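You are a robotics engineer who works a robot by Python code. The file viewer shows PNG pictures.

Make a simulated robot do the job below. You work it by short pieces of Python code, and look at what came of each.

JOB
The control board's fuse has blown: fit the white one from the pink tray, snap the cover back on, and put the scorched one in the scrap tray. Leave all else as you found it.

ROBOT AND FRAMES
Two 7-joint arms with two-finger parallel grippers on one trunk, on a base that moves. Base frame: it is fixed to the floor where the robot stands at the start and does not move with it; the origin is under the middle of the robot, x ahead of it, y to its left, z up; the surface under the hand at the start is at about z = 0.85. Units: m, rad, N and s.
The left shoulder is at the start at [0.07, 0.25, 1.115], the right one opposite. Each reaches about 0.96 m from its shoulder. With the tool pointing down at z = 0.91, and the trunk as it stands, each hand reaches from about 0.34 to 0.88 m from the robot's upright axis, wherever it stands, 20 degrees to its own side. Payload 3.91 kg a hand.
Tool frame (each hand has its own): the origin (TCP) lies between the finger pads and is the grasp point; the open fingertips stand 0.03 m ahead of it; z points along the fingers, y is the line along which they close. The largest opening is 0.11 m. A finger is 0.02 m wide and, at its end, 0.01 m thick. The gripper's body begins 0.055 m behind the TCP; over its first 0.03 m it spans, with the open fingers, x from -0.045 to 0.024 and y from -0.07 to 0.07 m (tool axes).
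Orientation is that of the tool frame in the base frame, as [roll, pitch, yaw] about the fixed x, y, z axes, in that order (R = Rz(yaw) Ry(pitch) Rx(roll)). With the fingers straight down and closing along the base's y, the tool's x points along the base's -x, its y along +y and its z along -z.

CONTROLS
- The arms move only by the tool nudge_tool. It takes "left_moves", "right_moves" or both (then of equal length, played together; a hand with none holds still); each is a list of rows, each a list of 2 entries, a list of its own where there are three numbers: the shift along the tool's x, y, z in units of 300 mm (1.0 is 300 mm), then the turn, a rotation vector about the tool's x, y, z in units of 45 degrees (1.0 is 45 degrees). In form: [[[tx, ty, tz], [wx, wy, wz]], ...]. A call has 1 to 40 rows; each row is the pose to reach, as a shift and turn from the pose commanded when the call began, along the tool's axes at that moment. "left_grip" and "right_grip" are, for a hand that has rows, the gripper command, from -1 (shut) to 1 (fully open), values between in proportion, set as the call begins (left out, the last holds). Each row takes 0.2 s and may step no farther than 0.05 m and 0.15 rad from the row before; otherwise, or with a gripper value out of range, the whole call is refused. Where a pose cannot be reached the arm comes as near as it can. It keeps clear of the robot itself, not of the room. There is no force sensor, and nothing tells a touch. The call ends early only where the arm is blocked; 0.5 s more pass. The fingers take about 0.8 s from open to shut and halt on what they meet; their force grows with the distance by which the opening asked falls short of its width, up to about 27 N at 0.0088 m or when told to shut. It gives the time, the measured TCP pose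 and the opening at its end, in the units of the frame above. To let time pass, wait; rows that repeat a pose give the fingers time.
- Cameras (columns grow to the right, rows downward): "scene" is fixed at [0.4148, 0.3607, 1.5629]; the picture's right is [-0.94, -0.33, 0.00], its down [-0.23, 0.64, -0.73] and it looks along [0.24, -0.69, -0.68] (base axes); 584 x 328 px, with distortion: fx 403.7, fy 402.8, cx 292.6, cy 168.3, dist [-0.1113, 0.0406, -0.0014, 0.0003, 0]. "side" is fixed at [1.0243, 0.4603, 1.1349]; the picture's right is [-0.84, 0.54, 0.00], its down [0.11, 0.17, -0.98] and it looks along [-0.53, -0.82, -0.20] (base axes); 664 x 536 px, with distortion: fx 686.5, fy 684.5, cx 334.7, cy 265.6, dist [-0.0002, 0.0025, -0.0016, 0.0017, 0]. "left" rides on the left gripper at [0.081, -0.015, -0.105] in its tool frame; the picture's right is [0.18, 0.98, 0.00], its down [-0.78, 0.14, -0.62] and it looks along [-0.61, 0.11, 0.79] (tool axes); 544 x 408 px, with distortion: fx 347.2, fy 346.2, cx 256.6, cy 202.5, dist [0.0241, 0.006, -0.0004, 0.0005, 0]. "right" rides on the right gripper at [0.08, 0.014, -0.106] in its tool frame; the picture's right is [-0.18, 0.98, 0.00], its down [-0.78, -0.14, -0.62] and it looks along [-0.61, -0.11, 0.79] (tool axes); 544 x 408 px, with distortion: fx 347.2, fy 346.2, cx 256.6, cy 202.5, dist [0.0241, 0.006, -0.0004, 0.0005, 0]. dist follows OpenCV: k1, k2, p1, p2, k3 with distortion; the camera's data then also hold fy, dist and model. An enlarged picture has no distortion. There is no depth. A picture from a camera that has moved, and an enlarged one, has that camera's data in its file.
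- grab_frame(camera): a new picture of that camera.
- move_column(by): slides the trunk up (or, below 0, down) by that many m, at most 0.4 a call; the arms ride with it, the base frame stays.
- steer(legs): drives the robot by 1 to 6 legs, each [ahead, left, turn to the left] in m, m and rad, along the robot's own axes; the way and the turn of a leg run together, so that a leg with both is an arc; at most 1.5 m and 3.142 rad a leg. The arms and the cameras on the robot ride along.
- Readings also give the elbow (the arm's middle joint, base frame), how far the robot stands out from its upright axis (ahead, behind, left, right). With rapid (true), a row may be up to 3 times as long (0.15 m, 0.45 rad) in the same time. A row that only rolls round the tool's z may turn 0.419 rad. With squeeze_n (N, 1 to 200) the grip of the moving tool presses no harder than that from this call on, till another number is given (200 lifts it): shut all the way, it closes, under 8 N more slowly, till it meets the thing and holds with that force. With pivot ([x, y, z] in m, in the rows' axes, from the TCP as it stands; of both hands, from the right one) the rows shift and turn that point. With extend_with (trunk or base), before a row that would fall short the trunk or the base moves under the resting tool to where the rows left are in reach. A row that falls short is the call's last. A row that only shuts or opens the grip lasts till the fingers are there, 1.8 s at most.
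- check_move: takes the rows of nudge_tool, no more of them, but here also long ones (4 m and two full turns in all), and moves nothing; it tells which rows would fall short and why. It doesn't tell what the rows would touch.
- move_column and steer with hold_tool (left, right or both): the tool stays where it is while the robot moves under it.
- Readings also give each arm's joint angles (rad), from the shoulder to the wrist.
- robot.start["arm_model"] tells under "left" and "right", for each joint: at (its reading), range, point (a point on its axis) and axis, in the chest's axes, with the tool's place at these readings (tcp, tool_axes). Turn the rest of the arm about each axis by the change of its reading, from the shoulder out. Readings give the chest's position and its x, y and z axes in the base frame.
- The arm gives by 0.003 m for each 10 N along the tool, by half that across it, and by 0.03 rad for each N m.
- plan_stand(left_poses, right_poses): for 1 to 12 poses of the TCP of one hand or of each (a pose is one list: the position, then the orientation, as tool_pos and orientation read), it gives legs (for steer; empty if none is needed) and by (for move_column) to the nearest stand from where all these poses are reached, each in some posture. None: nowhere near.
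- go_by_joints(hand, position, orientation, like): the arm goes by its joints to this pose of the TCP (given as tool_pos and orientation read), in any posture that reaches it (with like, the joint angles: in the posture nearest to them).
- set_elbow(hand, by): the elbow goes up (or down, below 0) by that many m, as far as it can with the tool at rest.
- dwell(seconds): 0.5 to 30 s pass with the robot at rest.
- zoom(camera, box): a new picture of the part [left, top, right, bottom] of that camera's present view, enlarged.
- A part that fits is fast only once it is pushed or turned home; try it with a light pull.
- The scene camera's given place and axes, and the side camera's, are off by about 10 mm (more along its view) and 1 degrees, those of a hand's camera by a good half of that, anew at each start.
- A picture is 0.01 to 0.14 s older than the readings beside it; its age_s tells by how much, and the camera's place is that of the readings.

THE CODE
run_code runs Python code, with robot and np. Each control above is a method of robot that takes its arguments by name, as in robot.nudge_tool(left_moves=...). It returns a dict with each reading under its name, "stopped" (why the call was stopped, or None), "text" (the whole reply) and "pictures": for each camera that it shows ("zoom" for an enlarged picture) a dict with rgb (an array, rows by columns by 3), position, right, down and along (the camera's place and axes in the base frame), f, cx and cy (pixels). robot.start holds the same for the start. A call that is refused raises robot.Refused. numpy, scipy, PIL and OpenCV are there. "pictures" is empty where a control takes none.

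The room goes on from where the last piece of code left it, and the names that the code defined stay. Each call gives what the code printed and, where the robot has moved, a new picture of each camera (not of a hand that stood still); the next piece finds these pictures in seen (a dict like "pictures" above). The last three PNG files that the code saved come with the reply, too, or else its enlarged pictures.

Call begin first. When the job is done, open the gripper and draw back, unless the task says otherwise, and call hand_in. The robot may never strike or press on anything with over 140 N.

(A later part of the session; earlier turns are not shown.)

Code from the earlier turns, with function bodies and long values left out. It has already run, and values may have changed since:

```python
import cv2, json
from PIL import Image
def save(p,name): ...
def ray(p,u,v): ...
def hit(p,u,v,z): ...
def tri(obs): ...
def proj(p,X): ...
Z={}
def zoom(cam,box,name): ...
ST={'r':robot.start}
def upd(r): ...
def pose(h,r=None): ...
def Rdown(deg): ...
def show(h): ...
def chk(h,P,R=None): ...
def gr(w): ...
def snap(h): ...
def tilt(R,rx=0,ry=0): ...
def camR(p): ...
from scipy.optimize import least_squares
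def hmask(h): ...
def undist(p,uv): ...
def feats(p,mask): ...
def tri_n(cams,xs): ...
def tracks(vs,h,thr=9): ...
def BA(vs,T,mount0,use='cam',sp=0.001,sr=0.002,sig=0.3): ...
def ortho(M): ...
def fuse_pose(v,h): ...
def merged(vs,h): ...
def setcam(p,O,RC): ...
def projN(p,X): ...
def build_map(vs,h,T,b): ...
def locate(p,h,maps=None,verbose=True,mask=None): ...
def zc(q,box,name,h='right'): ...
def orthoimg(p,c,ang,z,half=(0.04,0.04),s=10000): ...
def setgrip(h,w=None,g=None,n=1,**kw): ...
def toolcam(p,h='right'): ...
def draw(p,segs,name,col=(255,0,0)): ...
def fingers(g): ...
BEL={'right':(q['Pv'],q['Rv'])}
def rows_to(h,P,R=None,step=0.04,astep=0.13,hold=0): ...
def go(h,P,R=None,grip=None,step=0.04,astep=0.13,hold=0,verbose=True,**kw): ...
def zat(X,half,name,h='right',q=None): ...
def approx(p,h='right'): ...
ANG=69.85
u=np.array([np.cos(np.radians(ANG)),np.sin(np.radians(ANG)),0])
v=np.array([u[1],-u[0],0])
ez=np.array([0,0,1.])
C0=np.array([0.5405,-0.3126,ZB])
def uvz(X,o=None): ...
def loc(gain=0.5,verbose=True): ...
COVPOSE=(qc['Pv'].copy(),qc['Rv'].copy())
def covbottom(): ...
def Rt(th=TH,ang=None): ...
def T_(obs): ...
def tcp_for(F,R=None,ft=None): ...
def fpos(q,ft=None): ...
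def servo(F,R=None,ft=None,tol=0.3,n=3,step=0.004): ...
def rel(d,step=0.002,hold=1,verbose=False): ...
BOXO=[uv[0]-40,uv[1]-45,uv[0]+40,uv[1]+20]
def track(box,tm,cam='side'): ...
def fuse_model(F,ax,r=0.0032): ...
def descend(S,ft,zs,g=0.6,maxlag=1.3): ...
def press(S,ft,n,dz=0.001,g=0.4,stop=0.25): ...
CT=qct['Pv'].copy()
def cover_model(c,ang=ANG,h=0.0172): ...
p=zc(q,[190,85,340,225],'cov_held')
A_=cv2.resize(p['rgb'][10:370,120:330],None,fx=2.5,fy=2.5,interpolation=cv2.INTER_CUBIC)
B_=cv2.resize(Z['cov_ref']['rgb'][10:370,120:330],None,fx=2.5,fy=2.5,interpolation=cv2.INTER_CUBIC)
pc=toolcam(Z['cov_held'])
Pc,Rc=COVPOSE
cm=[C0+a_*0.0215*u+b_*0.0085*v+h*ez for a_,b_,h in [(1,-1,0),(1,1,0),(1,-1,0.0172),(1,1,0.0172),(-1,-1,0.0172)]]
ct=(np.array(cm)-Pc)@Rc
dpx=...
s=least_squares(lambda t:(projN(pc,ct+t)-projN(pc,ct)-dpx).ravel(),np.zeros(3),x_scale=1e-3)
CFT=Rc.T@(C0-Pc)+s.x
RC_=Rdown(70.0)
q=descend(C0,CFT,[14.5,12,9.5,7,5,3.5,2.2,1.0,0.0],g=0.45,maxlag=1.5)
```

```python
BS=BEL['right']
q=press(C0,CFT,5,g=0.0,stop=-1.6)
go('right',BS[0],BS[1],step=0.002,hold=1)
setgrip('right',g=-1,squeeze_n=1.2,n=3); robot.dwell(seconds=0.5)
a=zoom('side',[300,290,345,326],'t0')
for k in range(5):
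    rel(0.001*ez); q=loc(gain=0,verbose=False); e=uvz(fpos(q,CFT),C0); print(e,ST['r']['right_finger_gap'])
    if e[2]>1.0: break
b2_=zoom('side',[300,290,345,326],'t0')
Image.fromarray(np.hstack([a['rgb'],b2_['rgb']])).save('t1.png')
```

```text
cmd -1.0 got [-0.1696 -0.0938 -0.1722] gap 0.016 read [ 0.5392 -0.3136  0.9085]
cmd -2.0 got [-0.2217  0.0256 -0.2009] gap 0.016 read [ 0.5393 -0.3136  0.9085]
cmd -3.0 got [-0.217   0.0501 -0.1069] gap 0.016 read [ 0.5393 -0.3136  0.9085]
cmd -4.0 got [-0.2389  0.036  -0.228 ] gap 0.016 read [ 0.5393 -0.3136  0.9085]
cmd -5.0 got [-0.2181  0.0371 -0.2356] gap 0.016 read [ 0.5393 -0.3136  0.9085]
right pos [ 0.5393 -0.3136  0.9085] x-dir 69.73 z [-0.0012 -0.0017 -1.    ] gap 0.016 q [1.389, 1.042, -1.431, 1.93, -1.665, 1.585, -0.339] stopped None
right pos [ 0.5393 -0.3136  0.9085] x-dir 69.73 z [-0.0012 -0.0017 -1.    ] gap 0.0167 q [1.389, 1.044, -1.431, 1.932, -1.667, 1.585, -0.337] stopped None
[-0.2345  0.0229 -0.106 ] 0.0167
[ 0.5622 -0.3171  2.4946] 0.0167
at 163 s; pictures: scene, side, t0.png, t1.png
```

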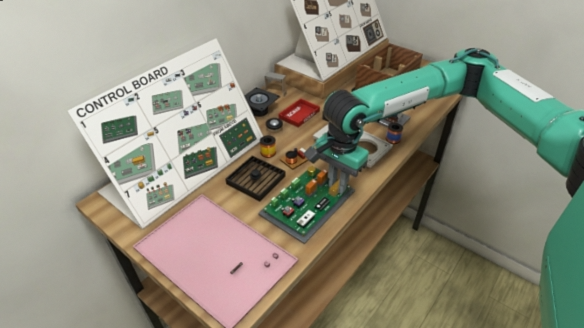

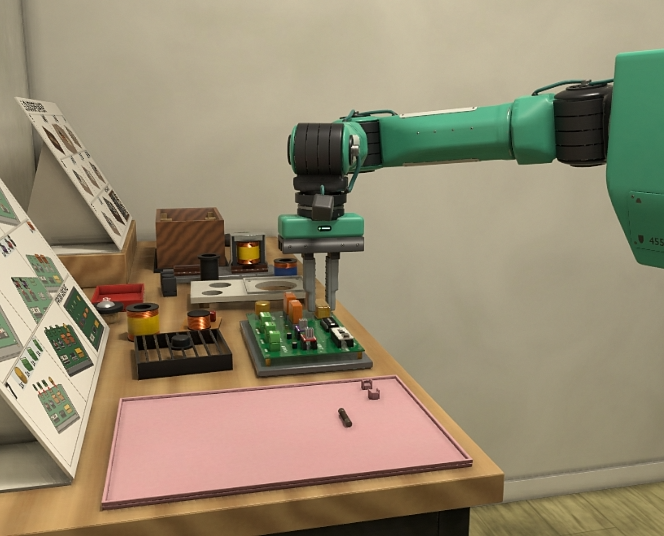

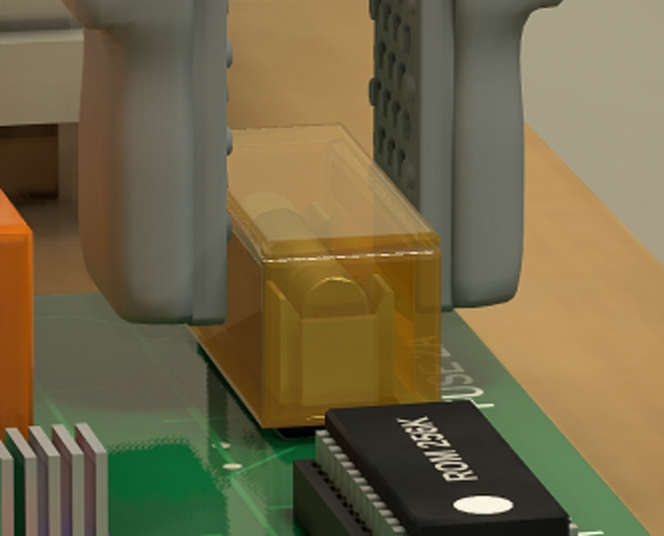

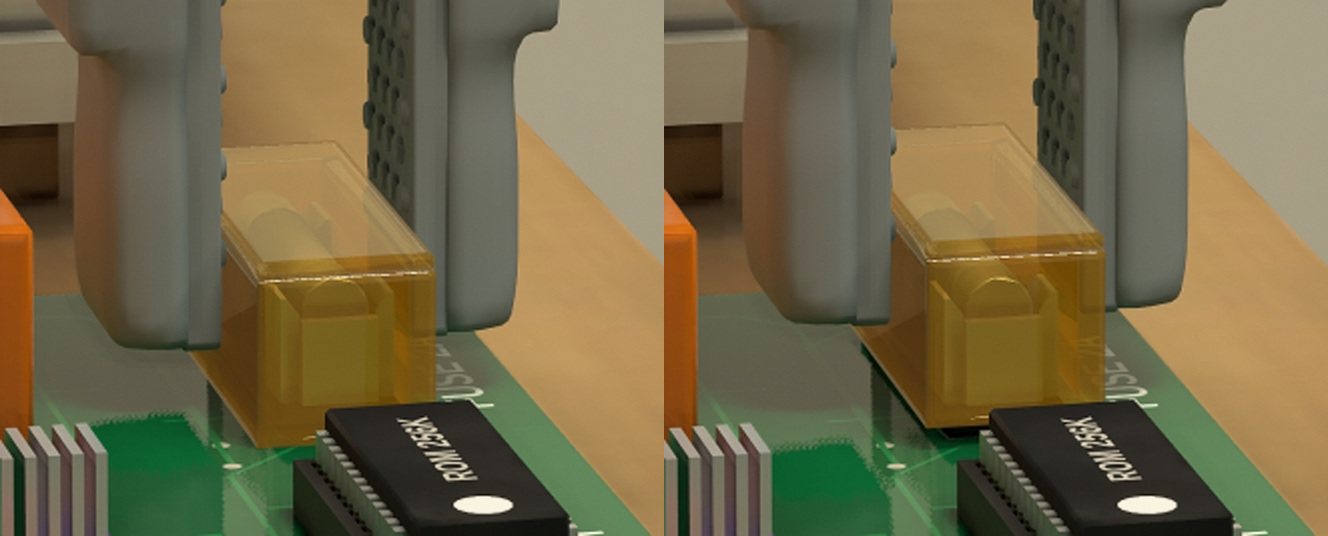

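```python
setgrip('right',g=-1,squeeze_n=22,n=3); robot.dwell(seconds=0.5)
q=loc(gain=0,verbose=False); print(uvz(fpos(q,CFT),C0))
p=zc(q,[190,85,340,225],'t2')
# shift of the cover in the hand, from its near corners
def shift(a_,b_,box):
    x0,y0,x1,y1=box; m=cv2.matchTemplate(b_[y0-12:y1+12,x0-12:x1+12],a_[y0:y1,x0:x1],cv2.TM_CCOEFF_NORMED); _,s,_,l=cv2.minMaxLoc(m); return l[0]-12,l[1]-12,round(s,2)
print(shift(Z['t1']['rgb'],p['rgb'],(150,35,250,115)),shift(Z['t1']['rgb'],p['rgb'],(205,315,280,355)))
CFT2=CFT+np.array([0,0,0.0005])
q=descend(C0,CFT2,[1.0,0.0],g=0.45,maxlag=1.5)
BS=BEL['right']
q=press(C0,CFT2,6,g=0.0,stop=-1.6)
a=zoom('side',[300,290,345,326],'t0')
Image.fromarray(np.hstack([Z['s2']['rgb'],a['rgb']])).save('t1.png')
```

```text
right pos [ 0.541 -0.314  0.91 ] x-dir 69.90 z [ 0.0037 -0.0003 -1.    ] gap 0.0162 q [1.391, 1.045, -1.428, 1.934, -1.665, 1.585, -0.337] stopped None
[-0.0295 -0.0404  2.2088]
(-3, 0, 0.88) (0, -1, 0.97)
want 1.0 got [-0.2969 -0.007   1.0613] gap 0.0162
want 0.0 got [0.3434 0.3072 0.088 ] gap 0.0162
cmd -1.0 got [ 0.3848  0.1215 -0.3745] gap 0.0162 read [ 0.541  -0.3131  0.9075]
cmd -2.0 got [ 0.3937  0.0358 -0.413 ] gap 0.0162 read [ 0.5409 -0.3131  0.9075]
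cmd -3.0 got [ 0.3889  0.0274 -0.3912] gap 0.0162 read [ 0.5409 -0.313   0.9074]
cmd -4.0 got [ 0.4321 -0.0347 -0.3192] gap 0.0162 read [ 0.5408 -0.313   0.9074]
cmd -5.0 got [ 0.4244 -0.0169 -0.2439] gap 0.0162 read [ 0.5392 -0.3125  0.9085]
cmd -6.0 got [ 0.4275  0.0192 -0.5079] gap 0.0162 read [ 0.5393 -0.3125  0.9085]
at 168 s; pictures: scene, side, t2.png, t0.png, t1.png
```

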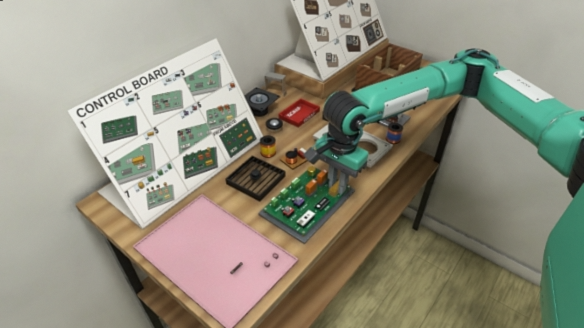

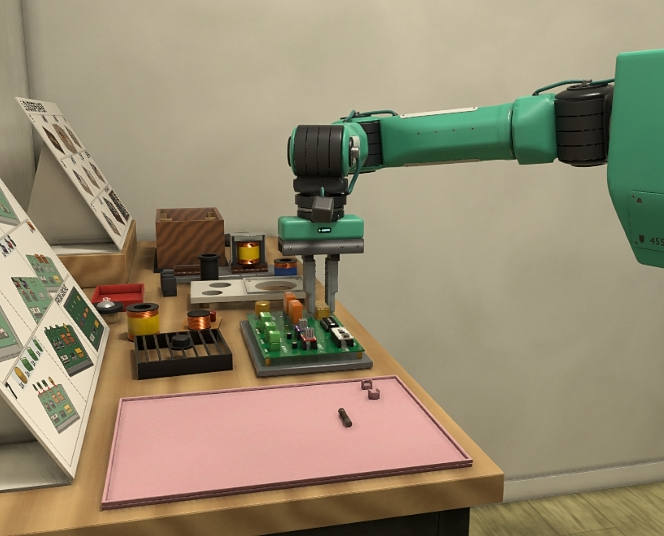

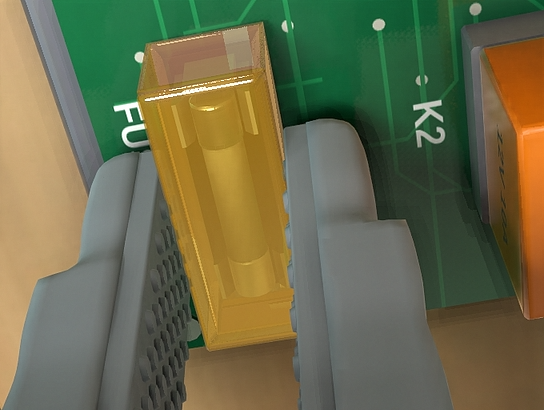

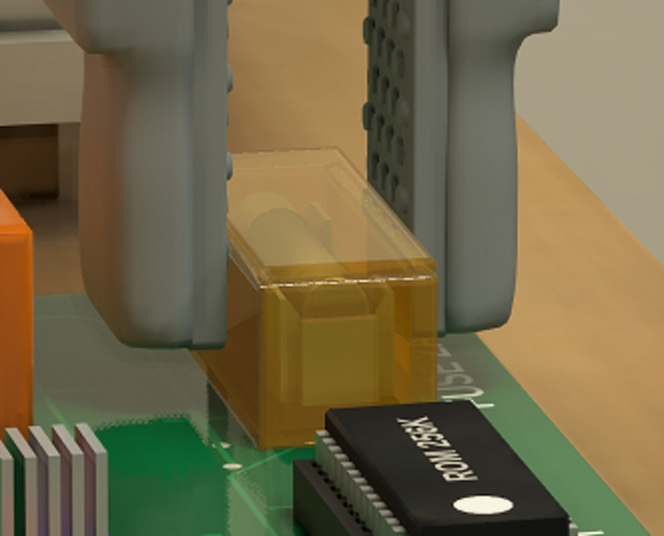

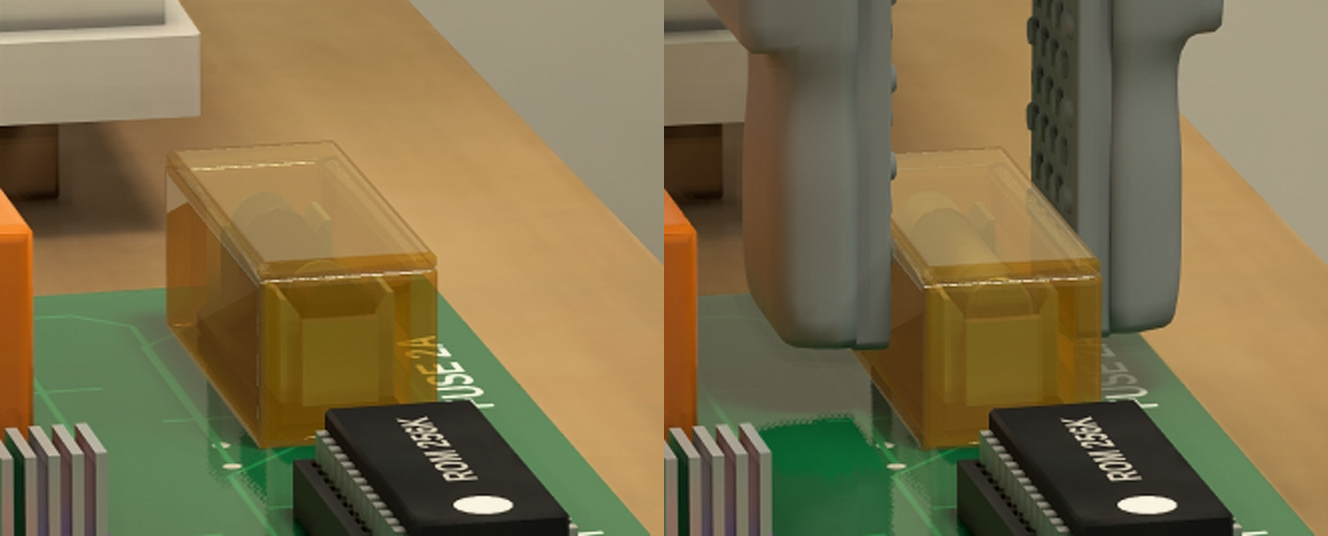

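```python
go('right',BS[0]-0.0003*ez,BS[1],step=0.002,hold=1)
setgrip('right',0.026); robot.dwell(seconds=0.7)
SB=[300,290,345,326]
a=zoom('side',SB,'t0'); q=loc(gain=0,verbose=False); print('free hand',uvz(fpos(q,CFT2),C0))
def sh2(a_,b_,box,m=40):
    x0,y0,x1,y1=box; r=cv2.matchTemplate(b_[y0-m:y1+m,x0-m:x1+m],a_[y0:y1,x0:x1],cv2.TM_CCOEFF_NORMED); _,s,_,l=cv2.minMaxLoc(r); return l[0]-m,l[1]-m,round(s,2)
print('cover vs start',sh2(Z['s2']['rgb'],a['rgb'],(390,235,440,290),15),sh2(Z['s2']['rgb'],a['rgb'],(260,130,360,165),15))
Image.fromarray(np.hstack([Z['s2']['rgb'],a['rgb']])).save('t1.png')
```

```text
right pos [ 0.5396 -0.3128  0.9088] x-dir 69.84 z [ 0.0053  0.0012 -1.    ] gap 0.0162 q [1.386, 1.044, -1.428, 1.932, -1.669, 1.583, -0.339] stopped None
right pos [ 0.54   -0.3113  0.9093] x-dir 69.84 z [ 0.0053  0.0012 -1.    ] gap 0.0262 q [1.386, 1.044, -1.426, 1.934, -1.669, 1.583, -0.337] stopped None
free hand [ 0.6315 -0.3197  0.2633]
cover vs start (-15, 4, 0.72) (1, 2, 0.59)
at 170 s; pictures: scene, right, side, t0.png, t1.png
```

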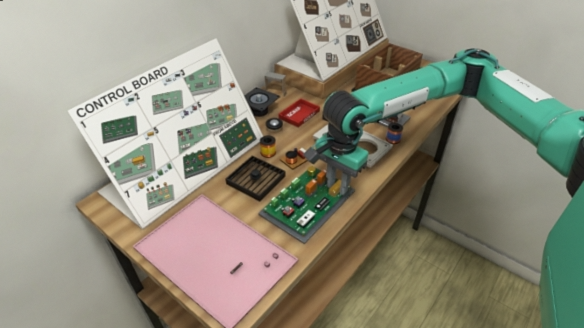

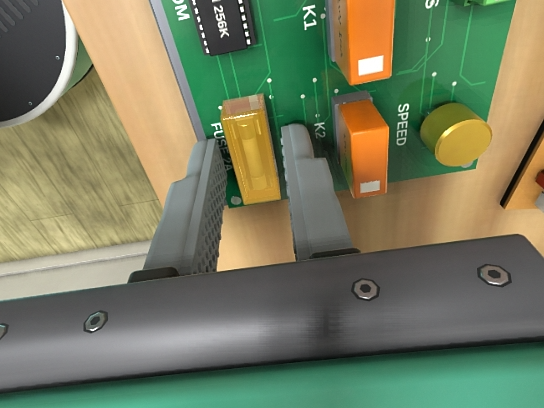

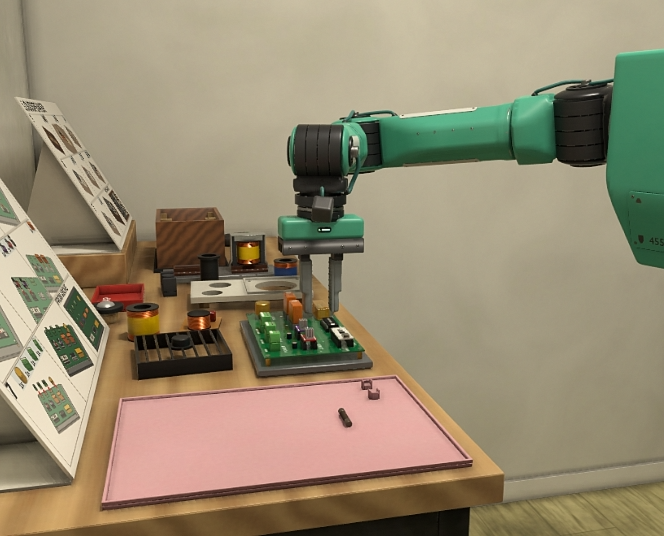

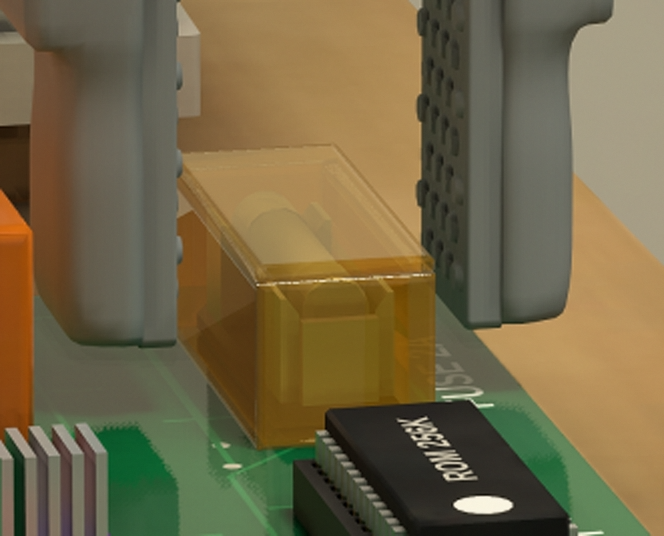

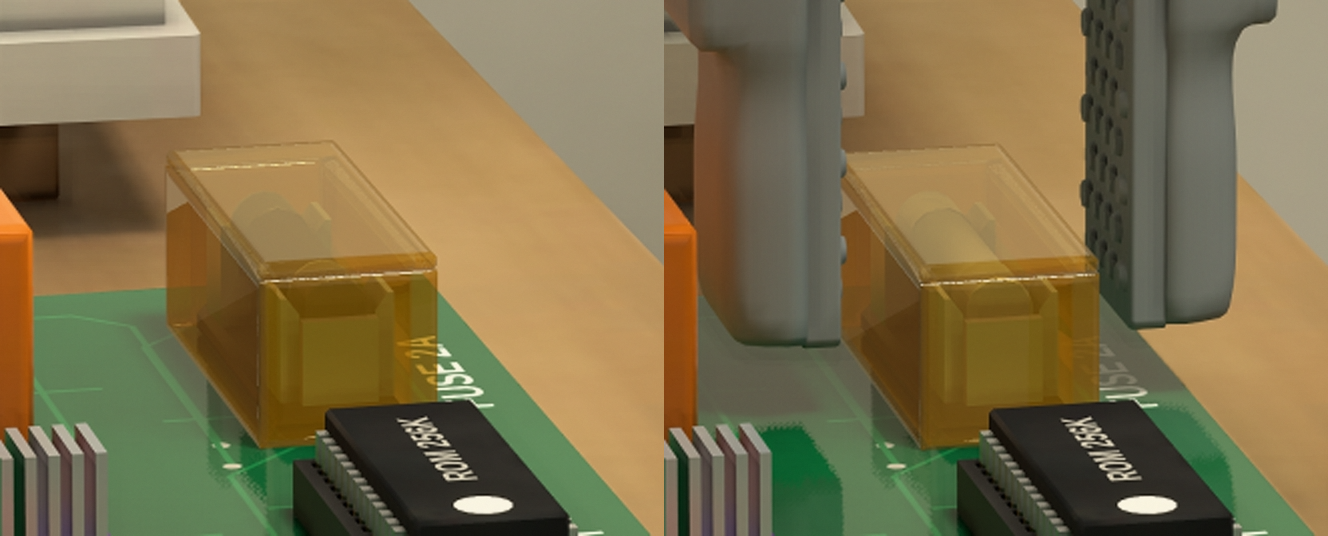

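```python
setgrip('right',g=-1,squeeze_n=1.0,n=3); robot.dwell(seconds=2.0); upd(robot.dwell(seconds=0.5)); show('right')
a=zoom('side',SB,'t0')
def edges(p):
    im=p['rgb'].astype(float)
    return im
for k in range(5):
    rel(0.0005*ez); b_=zoom('side',SB,'tt')
    print('cmd +%.1f'%(0.5*(k+1)),'finger',sh2(a['rgb'],b_['rgb'],(70,290,215,365)),'cover',sh2(a['rgb'],b_['rgb'],(240,255,300,295)),sh2(a['rgb'],b_['rgb'],(290,135,350,165)))
Image.fromarray(np.hstack([a['rgb'],b_['rgb']])).save('t1.png')
```

```text
right pos [ 0.5389 -0.3131  0.9083] x-dir 69.84 z [ 0.0028  0.     -1.    ] gap 0.0169 q [1.386, 1.044, -1.426, 1.93, -1.667, 1.585, -0.339] stopped None
right pos [ 0.5388 -0.3131  0.9083] x-dir 69.84 z [ 0.0028  0.     -1.    ] gap 0.0169 q [1.386, 1.044, -1.426, 1.932, -1.667, 1.585, -0.339] stopped None
cmd +0.5 finger (0, 0, 1.0) cover (0, 0, 0.99) (0, 0, 0.98)
cmd +1.0 finger (0, 0, 1.0) cover (0, 0, 0.99) (0, 0, 0.97)
cmd +1.5 finger (0, -8, 0.97) cover (0, 0, 0.96) (0, 0, 0.96)
cmd +2.0 finger (0, -9, 0.96) cover (0, 0, 0.95) (0, 0, 0.97)
cmd +2.5 finger (-1, -14, 0.95) cover (0, 0, 0.94) (0, 0, 0.96)
at 177 s; pictures: scene, right, side, t0.png, tt.png, t1.png
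```

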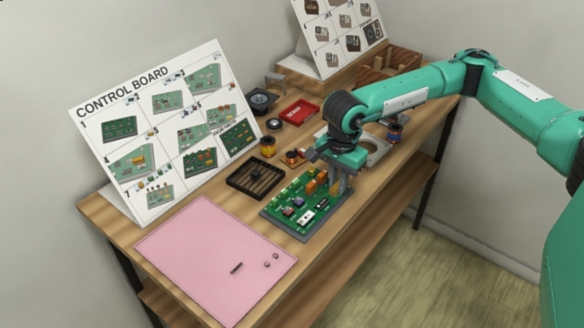

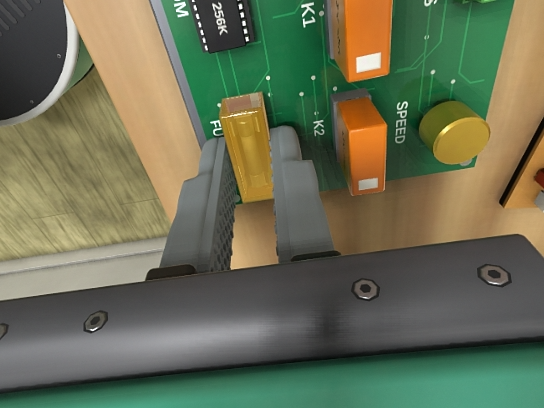

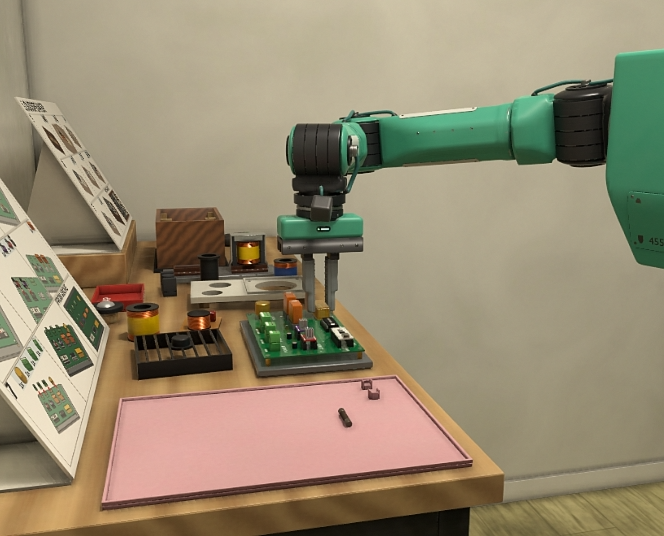

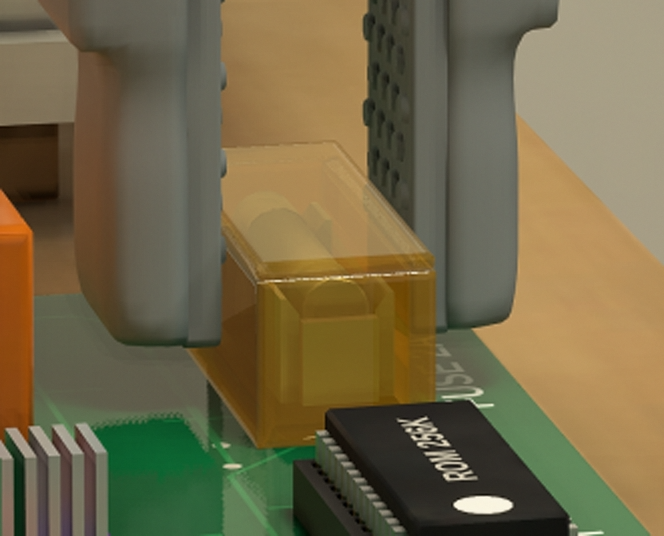

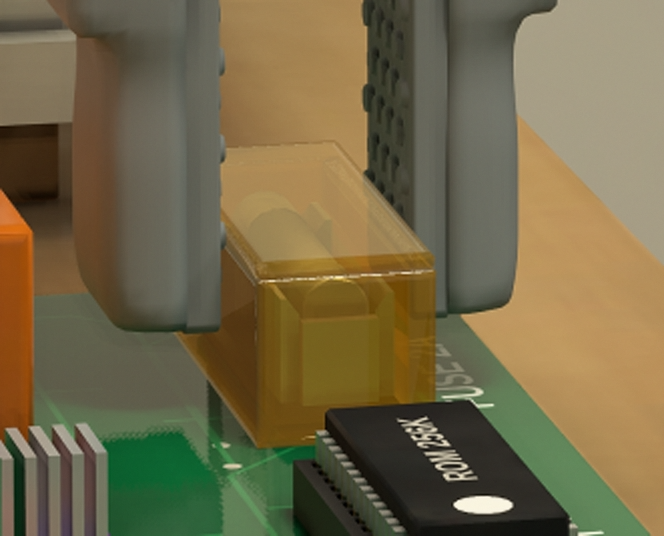

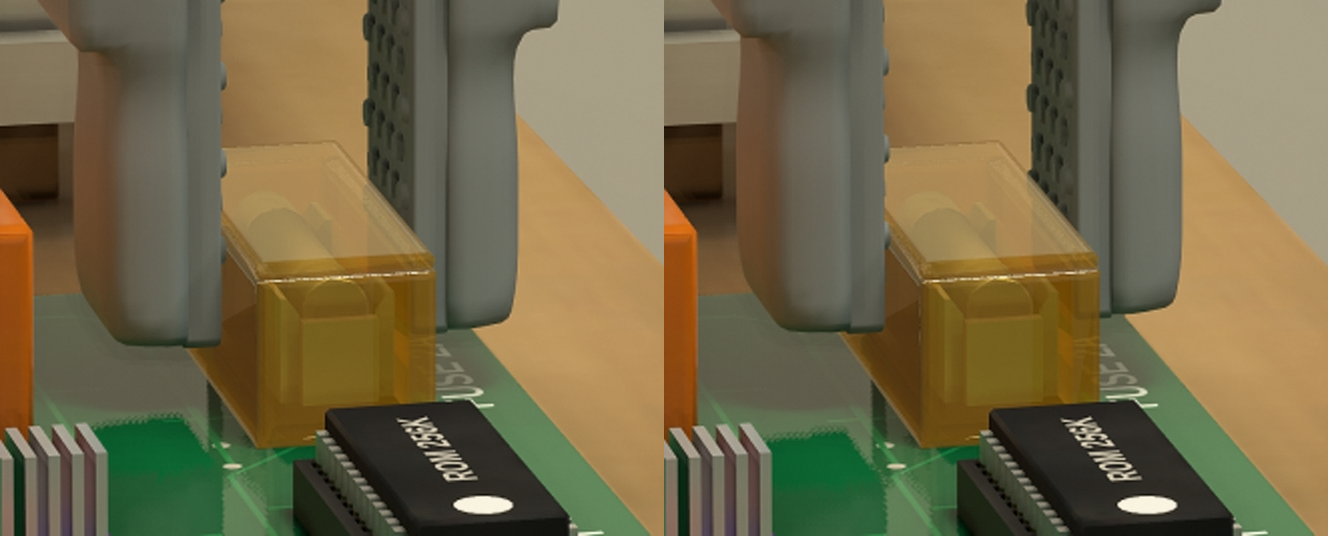

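```python
setgrip('right',0.030,squeeze_n=20); robot.dwell(seconds=0.7)
rel(0.02*ez,step=0.005); rel(0.06*ez,step=0.025)
q=loc(gain=0.7)
a=zoom('side',SB,'t0'); b_=zoom('scene',[310,165,366,205],'t2')
Image.fromarray(np.hstack([Z['s2']['rgb'],a['rgb']])).save('t1.png')
Image.fromarray(np.hstack([Z['s1']['rgb'],b_['rgb']])).save('t2.png')
# scrap tray corners from the fixed cameras
for a_,c_ in [((329,88),(150,161)),((454,141),(409,149))]:
    print(tri([(Z['s5'],*a_),(Z['s6'],*c_)]))
print([hit(Z['s5'],*c_,0.868) for c_ in [(329,88),(454,141),(313,246),(184,188)]])
print(tri([(Z['s1'],302,116),(Z['s2'],168,152)])[0], C0-0.0215*u+0.0085*v+0.0172*ez)
```

```text
right pos [ 0.5415 -0.3124  0.9119] x-dir 69.79 z [-0.0018 -0.0004 -1.    ] gap 0.03 q [1.389, 1.042, -1.422, 1.93, -1.66, 1.592, -0.34] stopped None
tool uvz [ -0.215   -0.7434 118.3035] ydir 69.83 z-axis u,v (deg) [-0.0584 -0.1957]
(array([ 0.7508, -0.6647,  0.867 ]), [0.009086925855483312, 0.009086925855483055])
(array([ 0.6806, -0.6417,  0.8666]), [0.008638968482657534, 0.008638968482657692])
[array([ 0.7417, -0.6507,  0.868 ]), array([ 0.6727, -0.6277,  0.868 ]), array([ 0.7085, -0.5287,  0.868 ]), array([ 0.7781, -0.5511,  0.868 ])]
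[ 0.5411 -0.3324  0.8868] [ 0.5411 -0.3357  0.8901]
at 181 s; pictures: scene, right, side, t0.png, t1.png, t2.png
```

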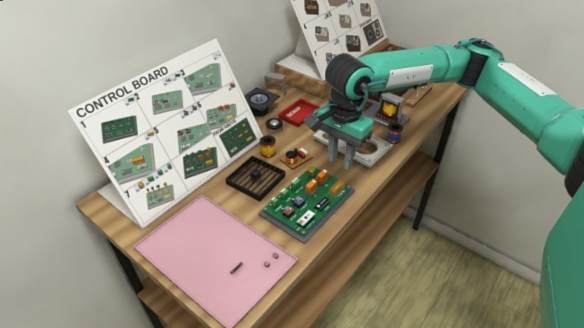

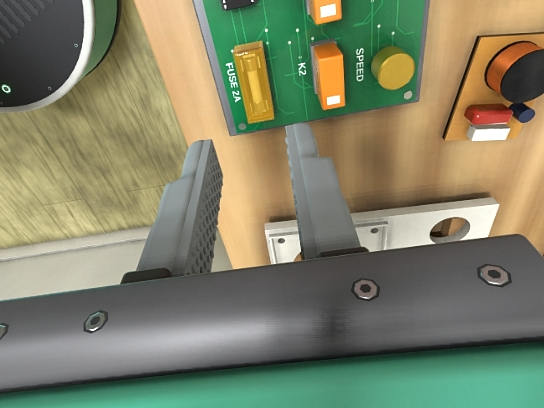

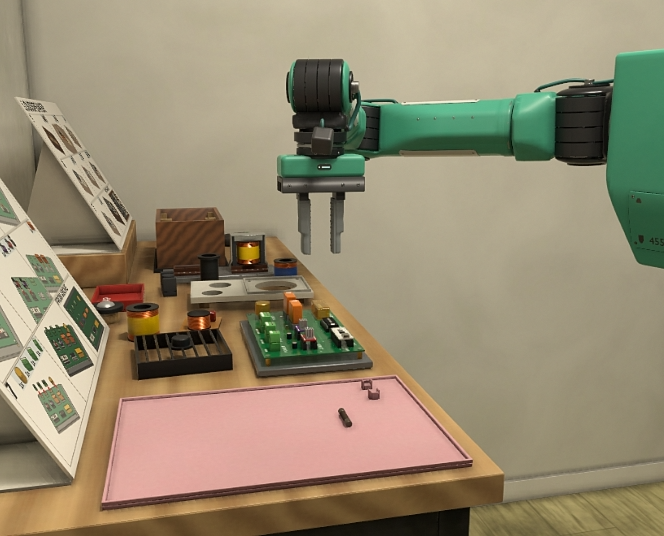

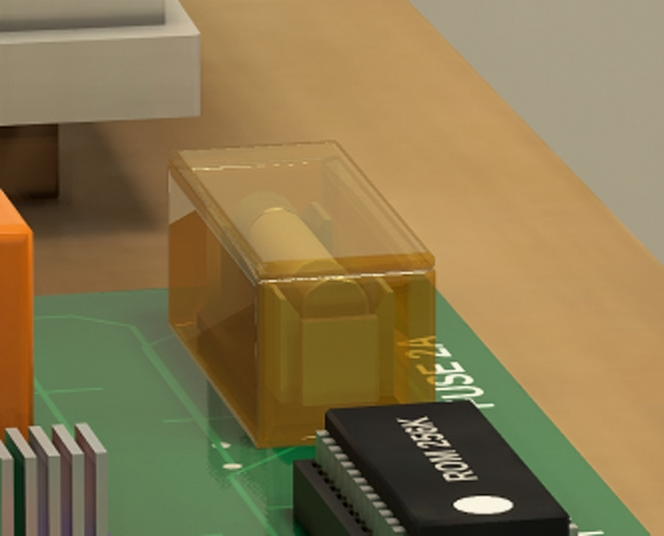

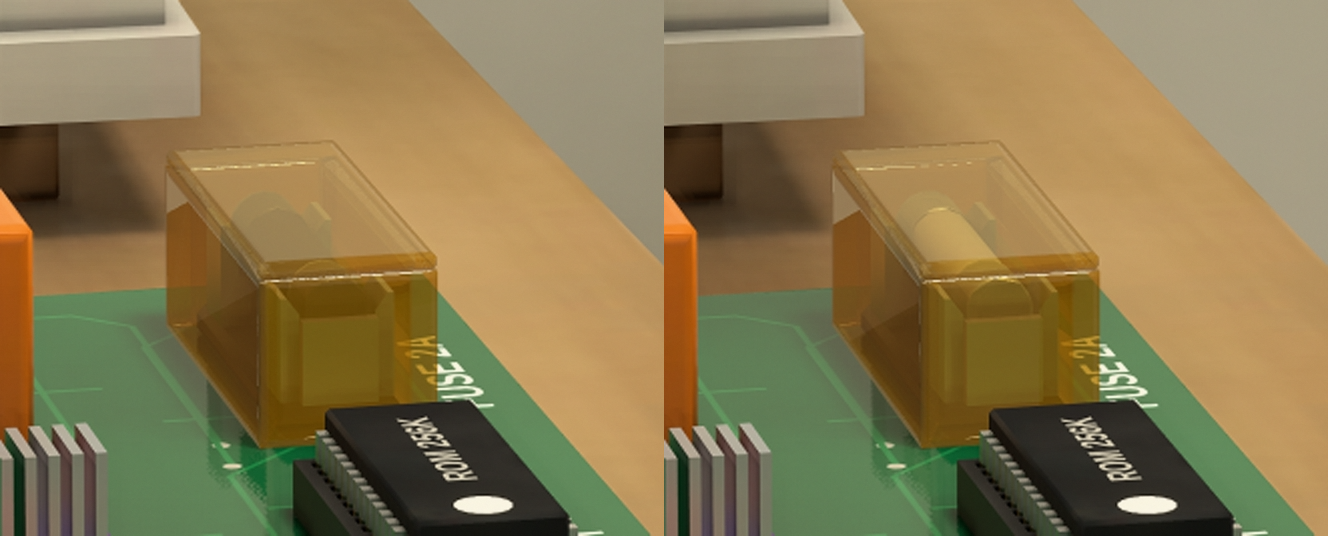

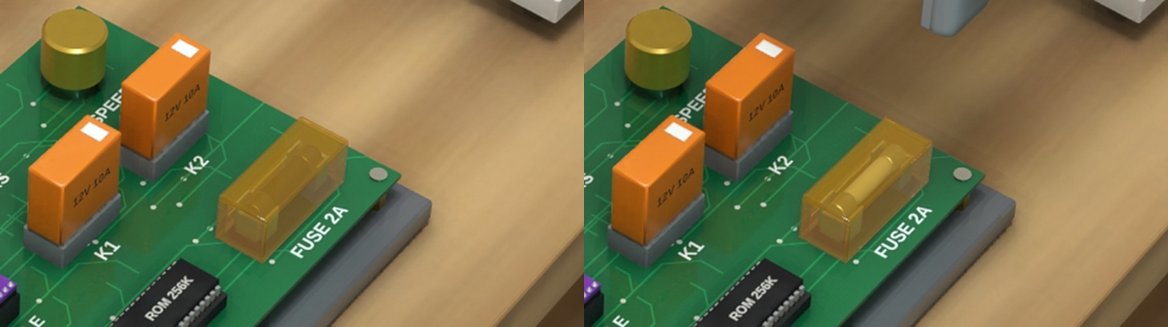

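```python
SC=np.array([0.733,-0.598,0.853])
for ph in [0,12,18,24]:
    R=tilt(Rdown(ANG),-ph,0); print(ph,R[:,2]); chk('right',SC+0.01*u-R@np.array([0,0,0.027])+0.006*ez,R); chk('right',SC+0.01*u-R@np.array([0,0,0.027])+0.10*ez,R)
OF=np.array([0.6825,-0.0436,0.8575])
go('right',[OF[0],OF[1],0.985],Rdown(ANG),grip=gr(0.022))
go('right',[OF[0],OF[1],0.90],Rdown(ANG),step=0.025,hold=1)
q=loc(gain=0.5); p=zc(q,[200,95,320,205],'t1'); draw(p,fuse_model(OF,u),'t1'); zoom('side',BOXO,'t2');
```

```text
0 [ 0.  0. -1.]
every row is in reach
every row is in reach
12 [ 0.1952 -0.0716 -0.9781]
every row is in reach
every row is in reach
18 [ 0.2901 -0.1064 -0.9511]
every row is in reach
every row is in reach
24 [ 0.3818 -0.1401 -0.9135]
every row is in reach
every row is in reach
right pos [ 0.6819 -0.0427  0.9845] x-dir 69.84 z [ 0.006   0.0031 -1.    ] gap 0.0216 q [1.578, 0.281, -1.436, 1.276, -1.609, 1.695, -0.227] stopped None
right pos [ 0.6827 -0.0442  0.9   ] x-dir 69.84 z [ 0.006   0.0031 -1.    ] gap 0.0216 q [1.471, 0.286, -1.491, 1.281, -1.682, 1.585, -0.23] stopped None
too few 0
tool uvz [300.7771  40.4862  28.2003] ydir 69.89 z-axis u,v (deg) [0.24   0.2474]
at 185 s; pictures: scene, right, side, t1.png, t2.png
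```

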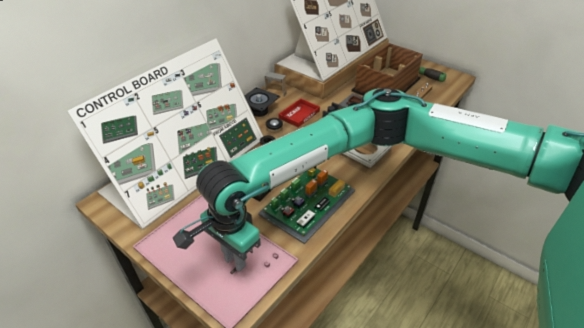

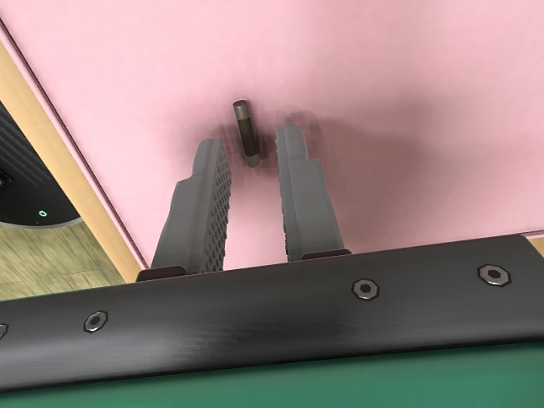

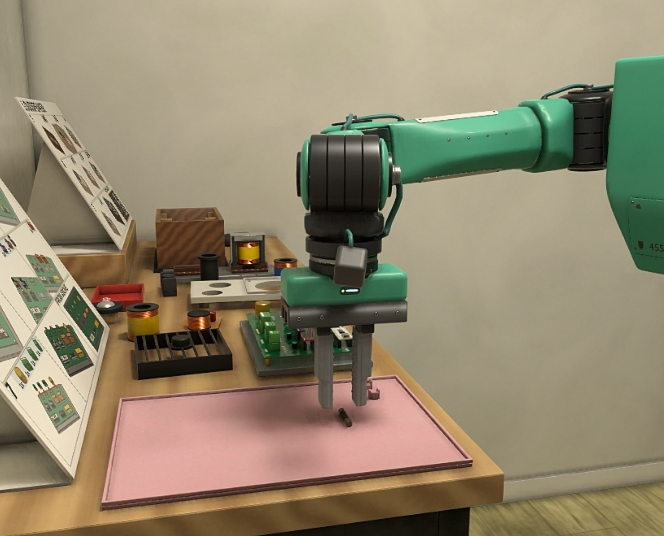

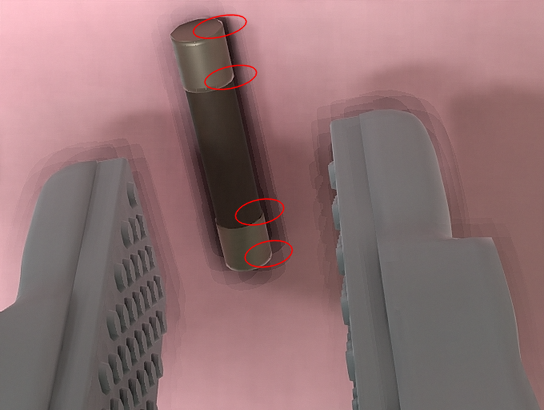

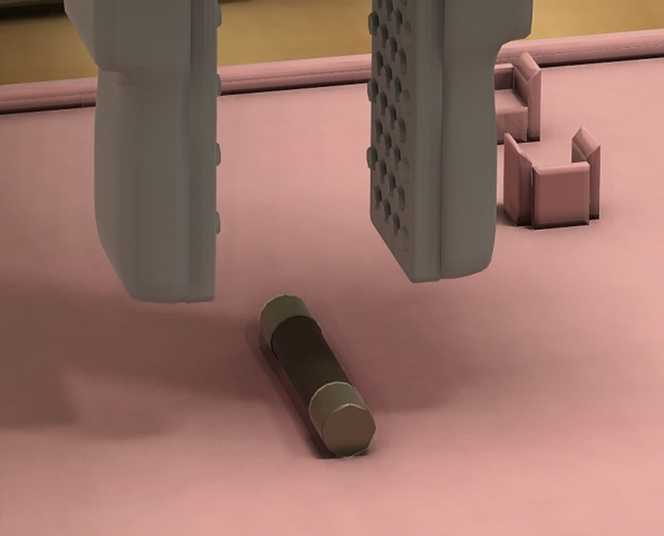

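```python
Fo=(hit(p,209,81,0.8575)+hit(p,239,217,0.8575))/2; print(uvz(Fo,OF))
d=np.array([Fo[0],Fo[1],0.8868])-q['Pv']; print(d)
rel([d[0],d[1],0]); rel([0,0,d[2]],step=0.004)
q=loc(gain=0); p=zc(q,[200,95,320,205],'t1'); zoom('side',BOXO,'t2');
```

```text
[-0.2045 -2.6892  0.    ]
[-0.0022  0.0013 -0.0143]
too few 0
tool uvz [301.9934  39.0429  13.957 ] ydir 69.92 z-axis u,v (deg) [0.2479 0.1736]
at 187 s; pictures: scene, right, side, t1.png, t2.png
```

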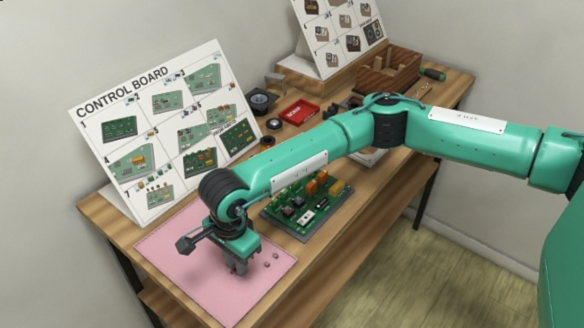

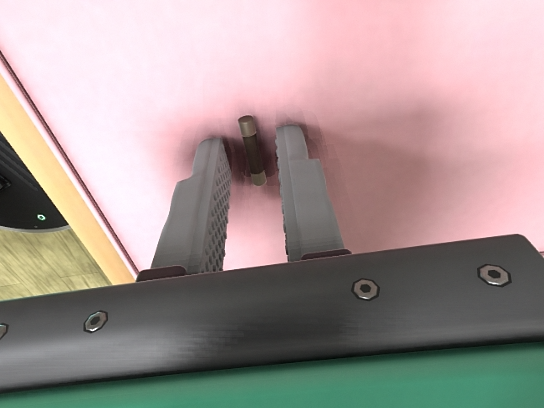

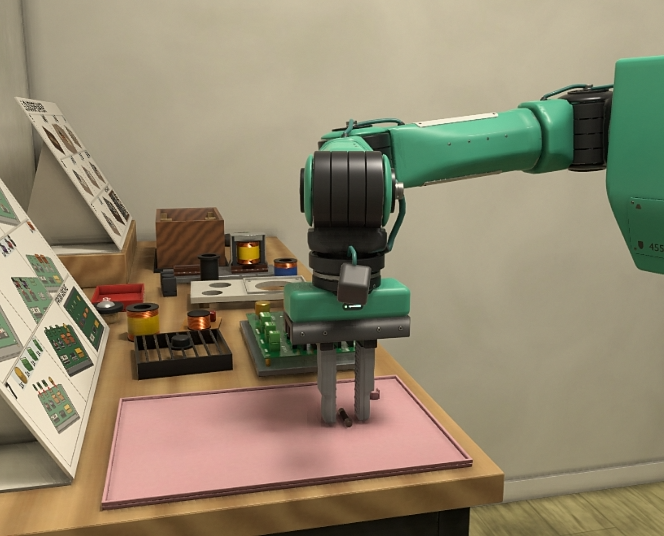

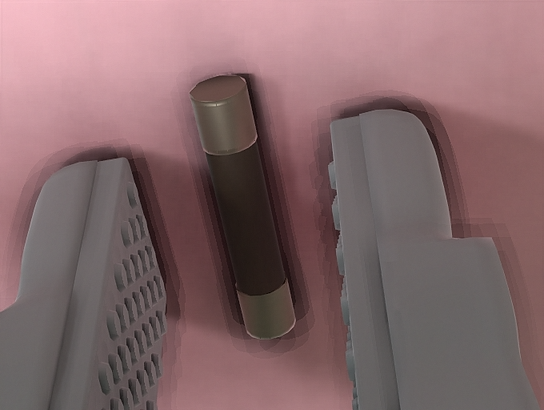

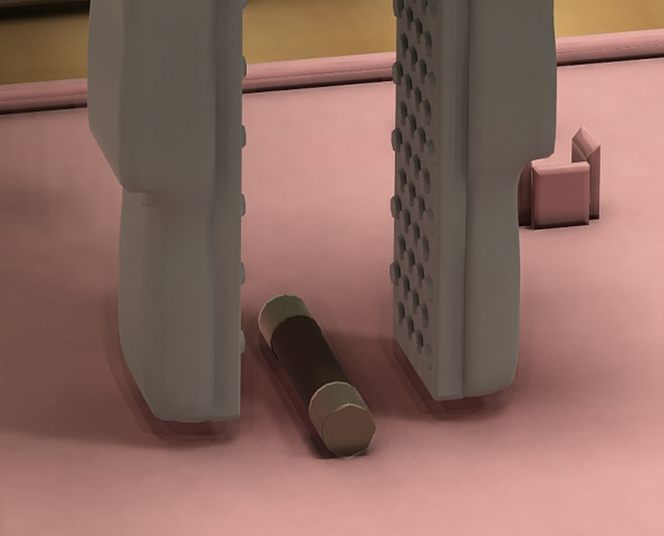

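```python
rel(-0.0017*ez)
setgrip('right',g=-1,squeeze_n=15); robot.dwell(seconds=0.5)
a=zoom('side',BOXO,'t0'); q=loc(gain=0.5); ZPICK=q['Pv'][2]
rel(0.012*ez,step=0.003,verbose=True)
q=loc(gain=0.0); p=zc(q,[200,95,320,205],'t1'); b_=zoom('side',BOXO,'t0')
Image.fromarray(np.hstack([a['rgb'],b_['rgb']])).save('t0.png')
```

```text
right pos [ 0.6818 -0.0431  0.8847] x-dir 69.90 z [ 0.0024 -0.0009 -1.    ] gap 0.0053 q [1.452, 0.283, -1.501, 1.276, -1.695, 1.569, -0.23] stopped None
too few 0
tool uvz [301.6489  38.3681  11.9747] ydir 69.91 z-axis u,v (deg) [-0.0517  0.1181]
right pos [ 0.6812 -0.0428  0.897 ] x-dir 69.90 z [ 0.0024 -0.0009 -1.    ] gap 0.0053 q [1.466, 0.284, -1.494, 1.281, -1.684, 1.583, -0.227] stopped None
too few 0
tool uvz [301.6483  38.6469  23.8538] ydir 69.90 z-axis u,v (deg) [-0.0325  0.0926]
at 191 s; pictures: scene, right, side, t1.png, t0.png
```

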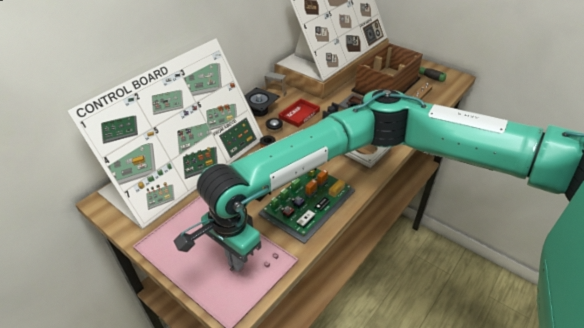

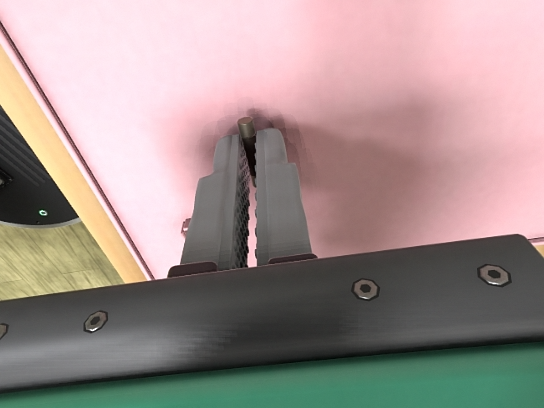

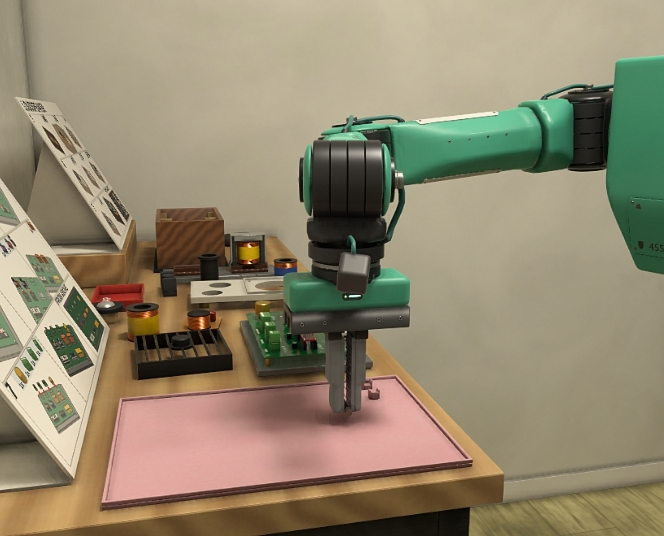

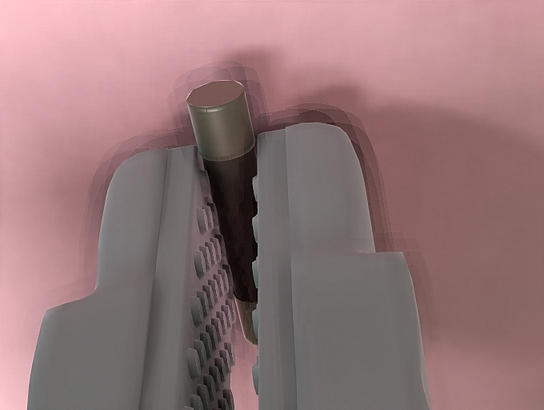

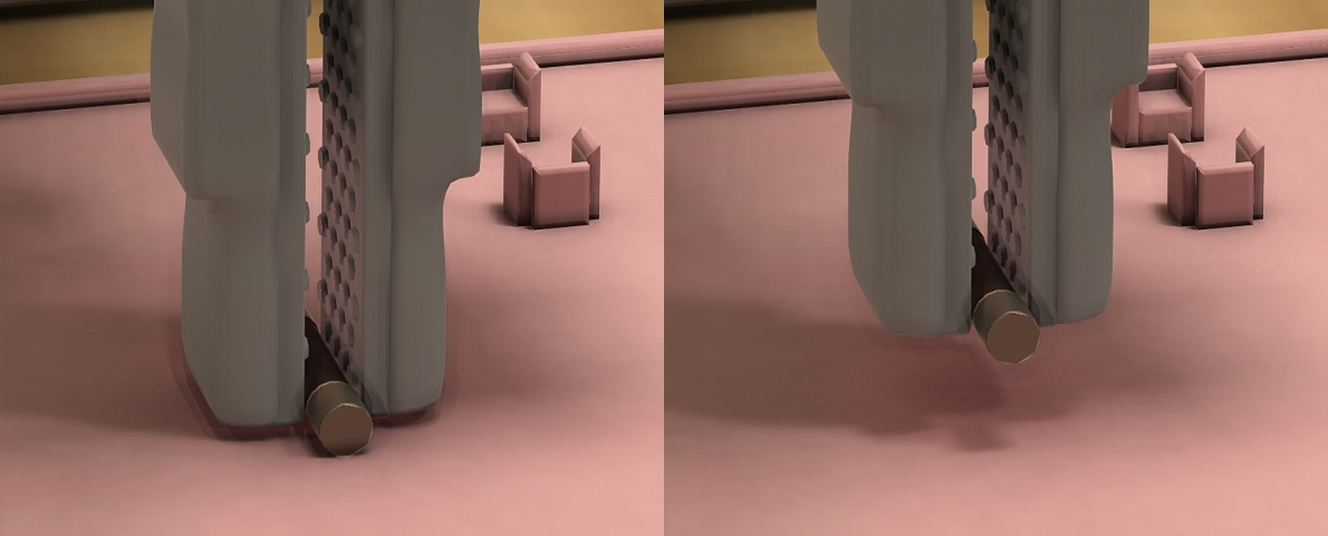

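```python
Ssc=seen['scene']
for nm,pt,z in [('card1 bottom right',(262,137),0.852),('card1 bottom left',(142,228),0.852),('plinth corner',(320,99),0.852),('scrap',(299,112),0.86),('bracket',(330,118),0.852),('coil',(268,155),0.852)]:
    X=hit(Ssc,*pt,z); print(nm,X,uvz(X,SC))
rel(0.09*ez,step=0.025,hold=0)
R8=tilt(Rdown(ANG),-8,0)
go('right',[0.62,-0.30,0.995],Rdown(ANG),step=0.03)
go('right',[0.64,-0.50,0.995],R8,step=0.03)
go('right',SC+0.02*u-0.03*v+0.13*ez,R8,step=0.025,hold=1)
q=approx(snap('right')); Z['sc1']=q
```

```text
card1 bottom right [ 0.7899 -0.4509  0.852 ] [157.6479   2.7381  -1.    ]
card1 bottom left [ 0.9218 -0.0576  0.852 ] [572.4027  -8.9312  -1.    ]
plinth corner [ 0.6903 -0.6906  0.852 ] [-101.655    -8.2218   -1.    ]
scrap [ 0.7268 -0.5899  0.86  ] [ 5.4781 -8.6279  7.    ]
bracket [ 0.6332 -0.6021  0.852 ] [-38.2072 -92.3205  -1.    ]
coil [ 0.7452 -0.3848  0.852 ] [204.3057 -62.0043  -1.    ]
right pos [ 0.6208 -0.2996  0.9939] x-dir 69.96 z [ 0.0024 -0.0009 -1.    ] gap 0.0053 q [1.55, 0.869, -1.382, 1.651, -1.574, 1.74, -0.442] stopped None
right pos [ 0.6419 -0.5013  0.9932] x-dir 70.02 z [ 0.1309 -0.0413 -0.9905] gap 0.0053 q [1.52, 1.117, -1.356, 1.477, -1.696, 1.627, -0.876] stopped None
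right pos [ 0.7134 -0.5689  0.9815] x-dir 69.84 z [ 0.1297 -0.0476 -0.9904] gap 0.0053 q [1.529, 0.956, -1.361, 1.038, -1.74, 1.578, -1.154] stopped None
at 198 s; pictures: scene, right, side
```

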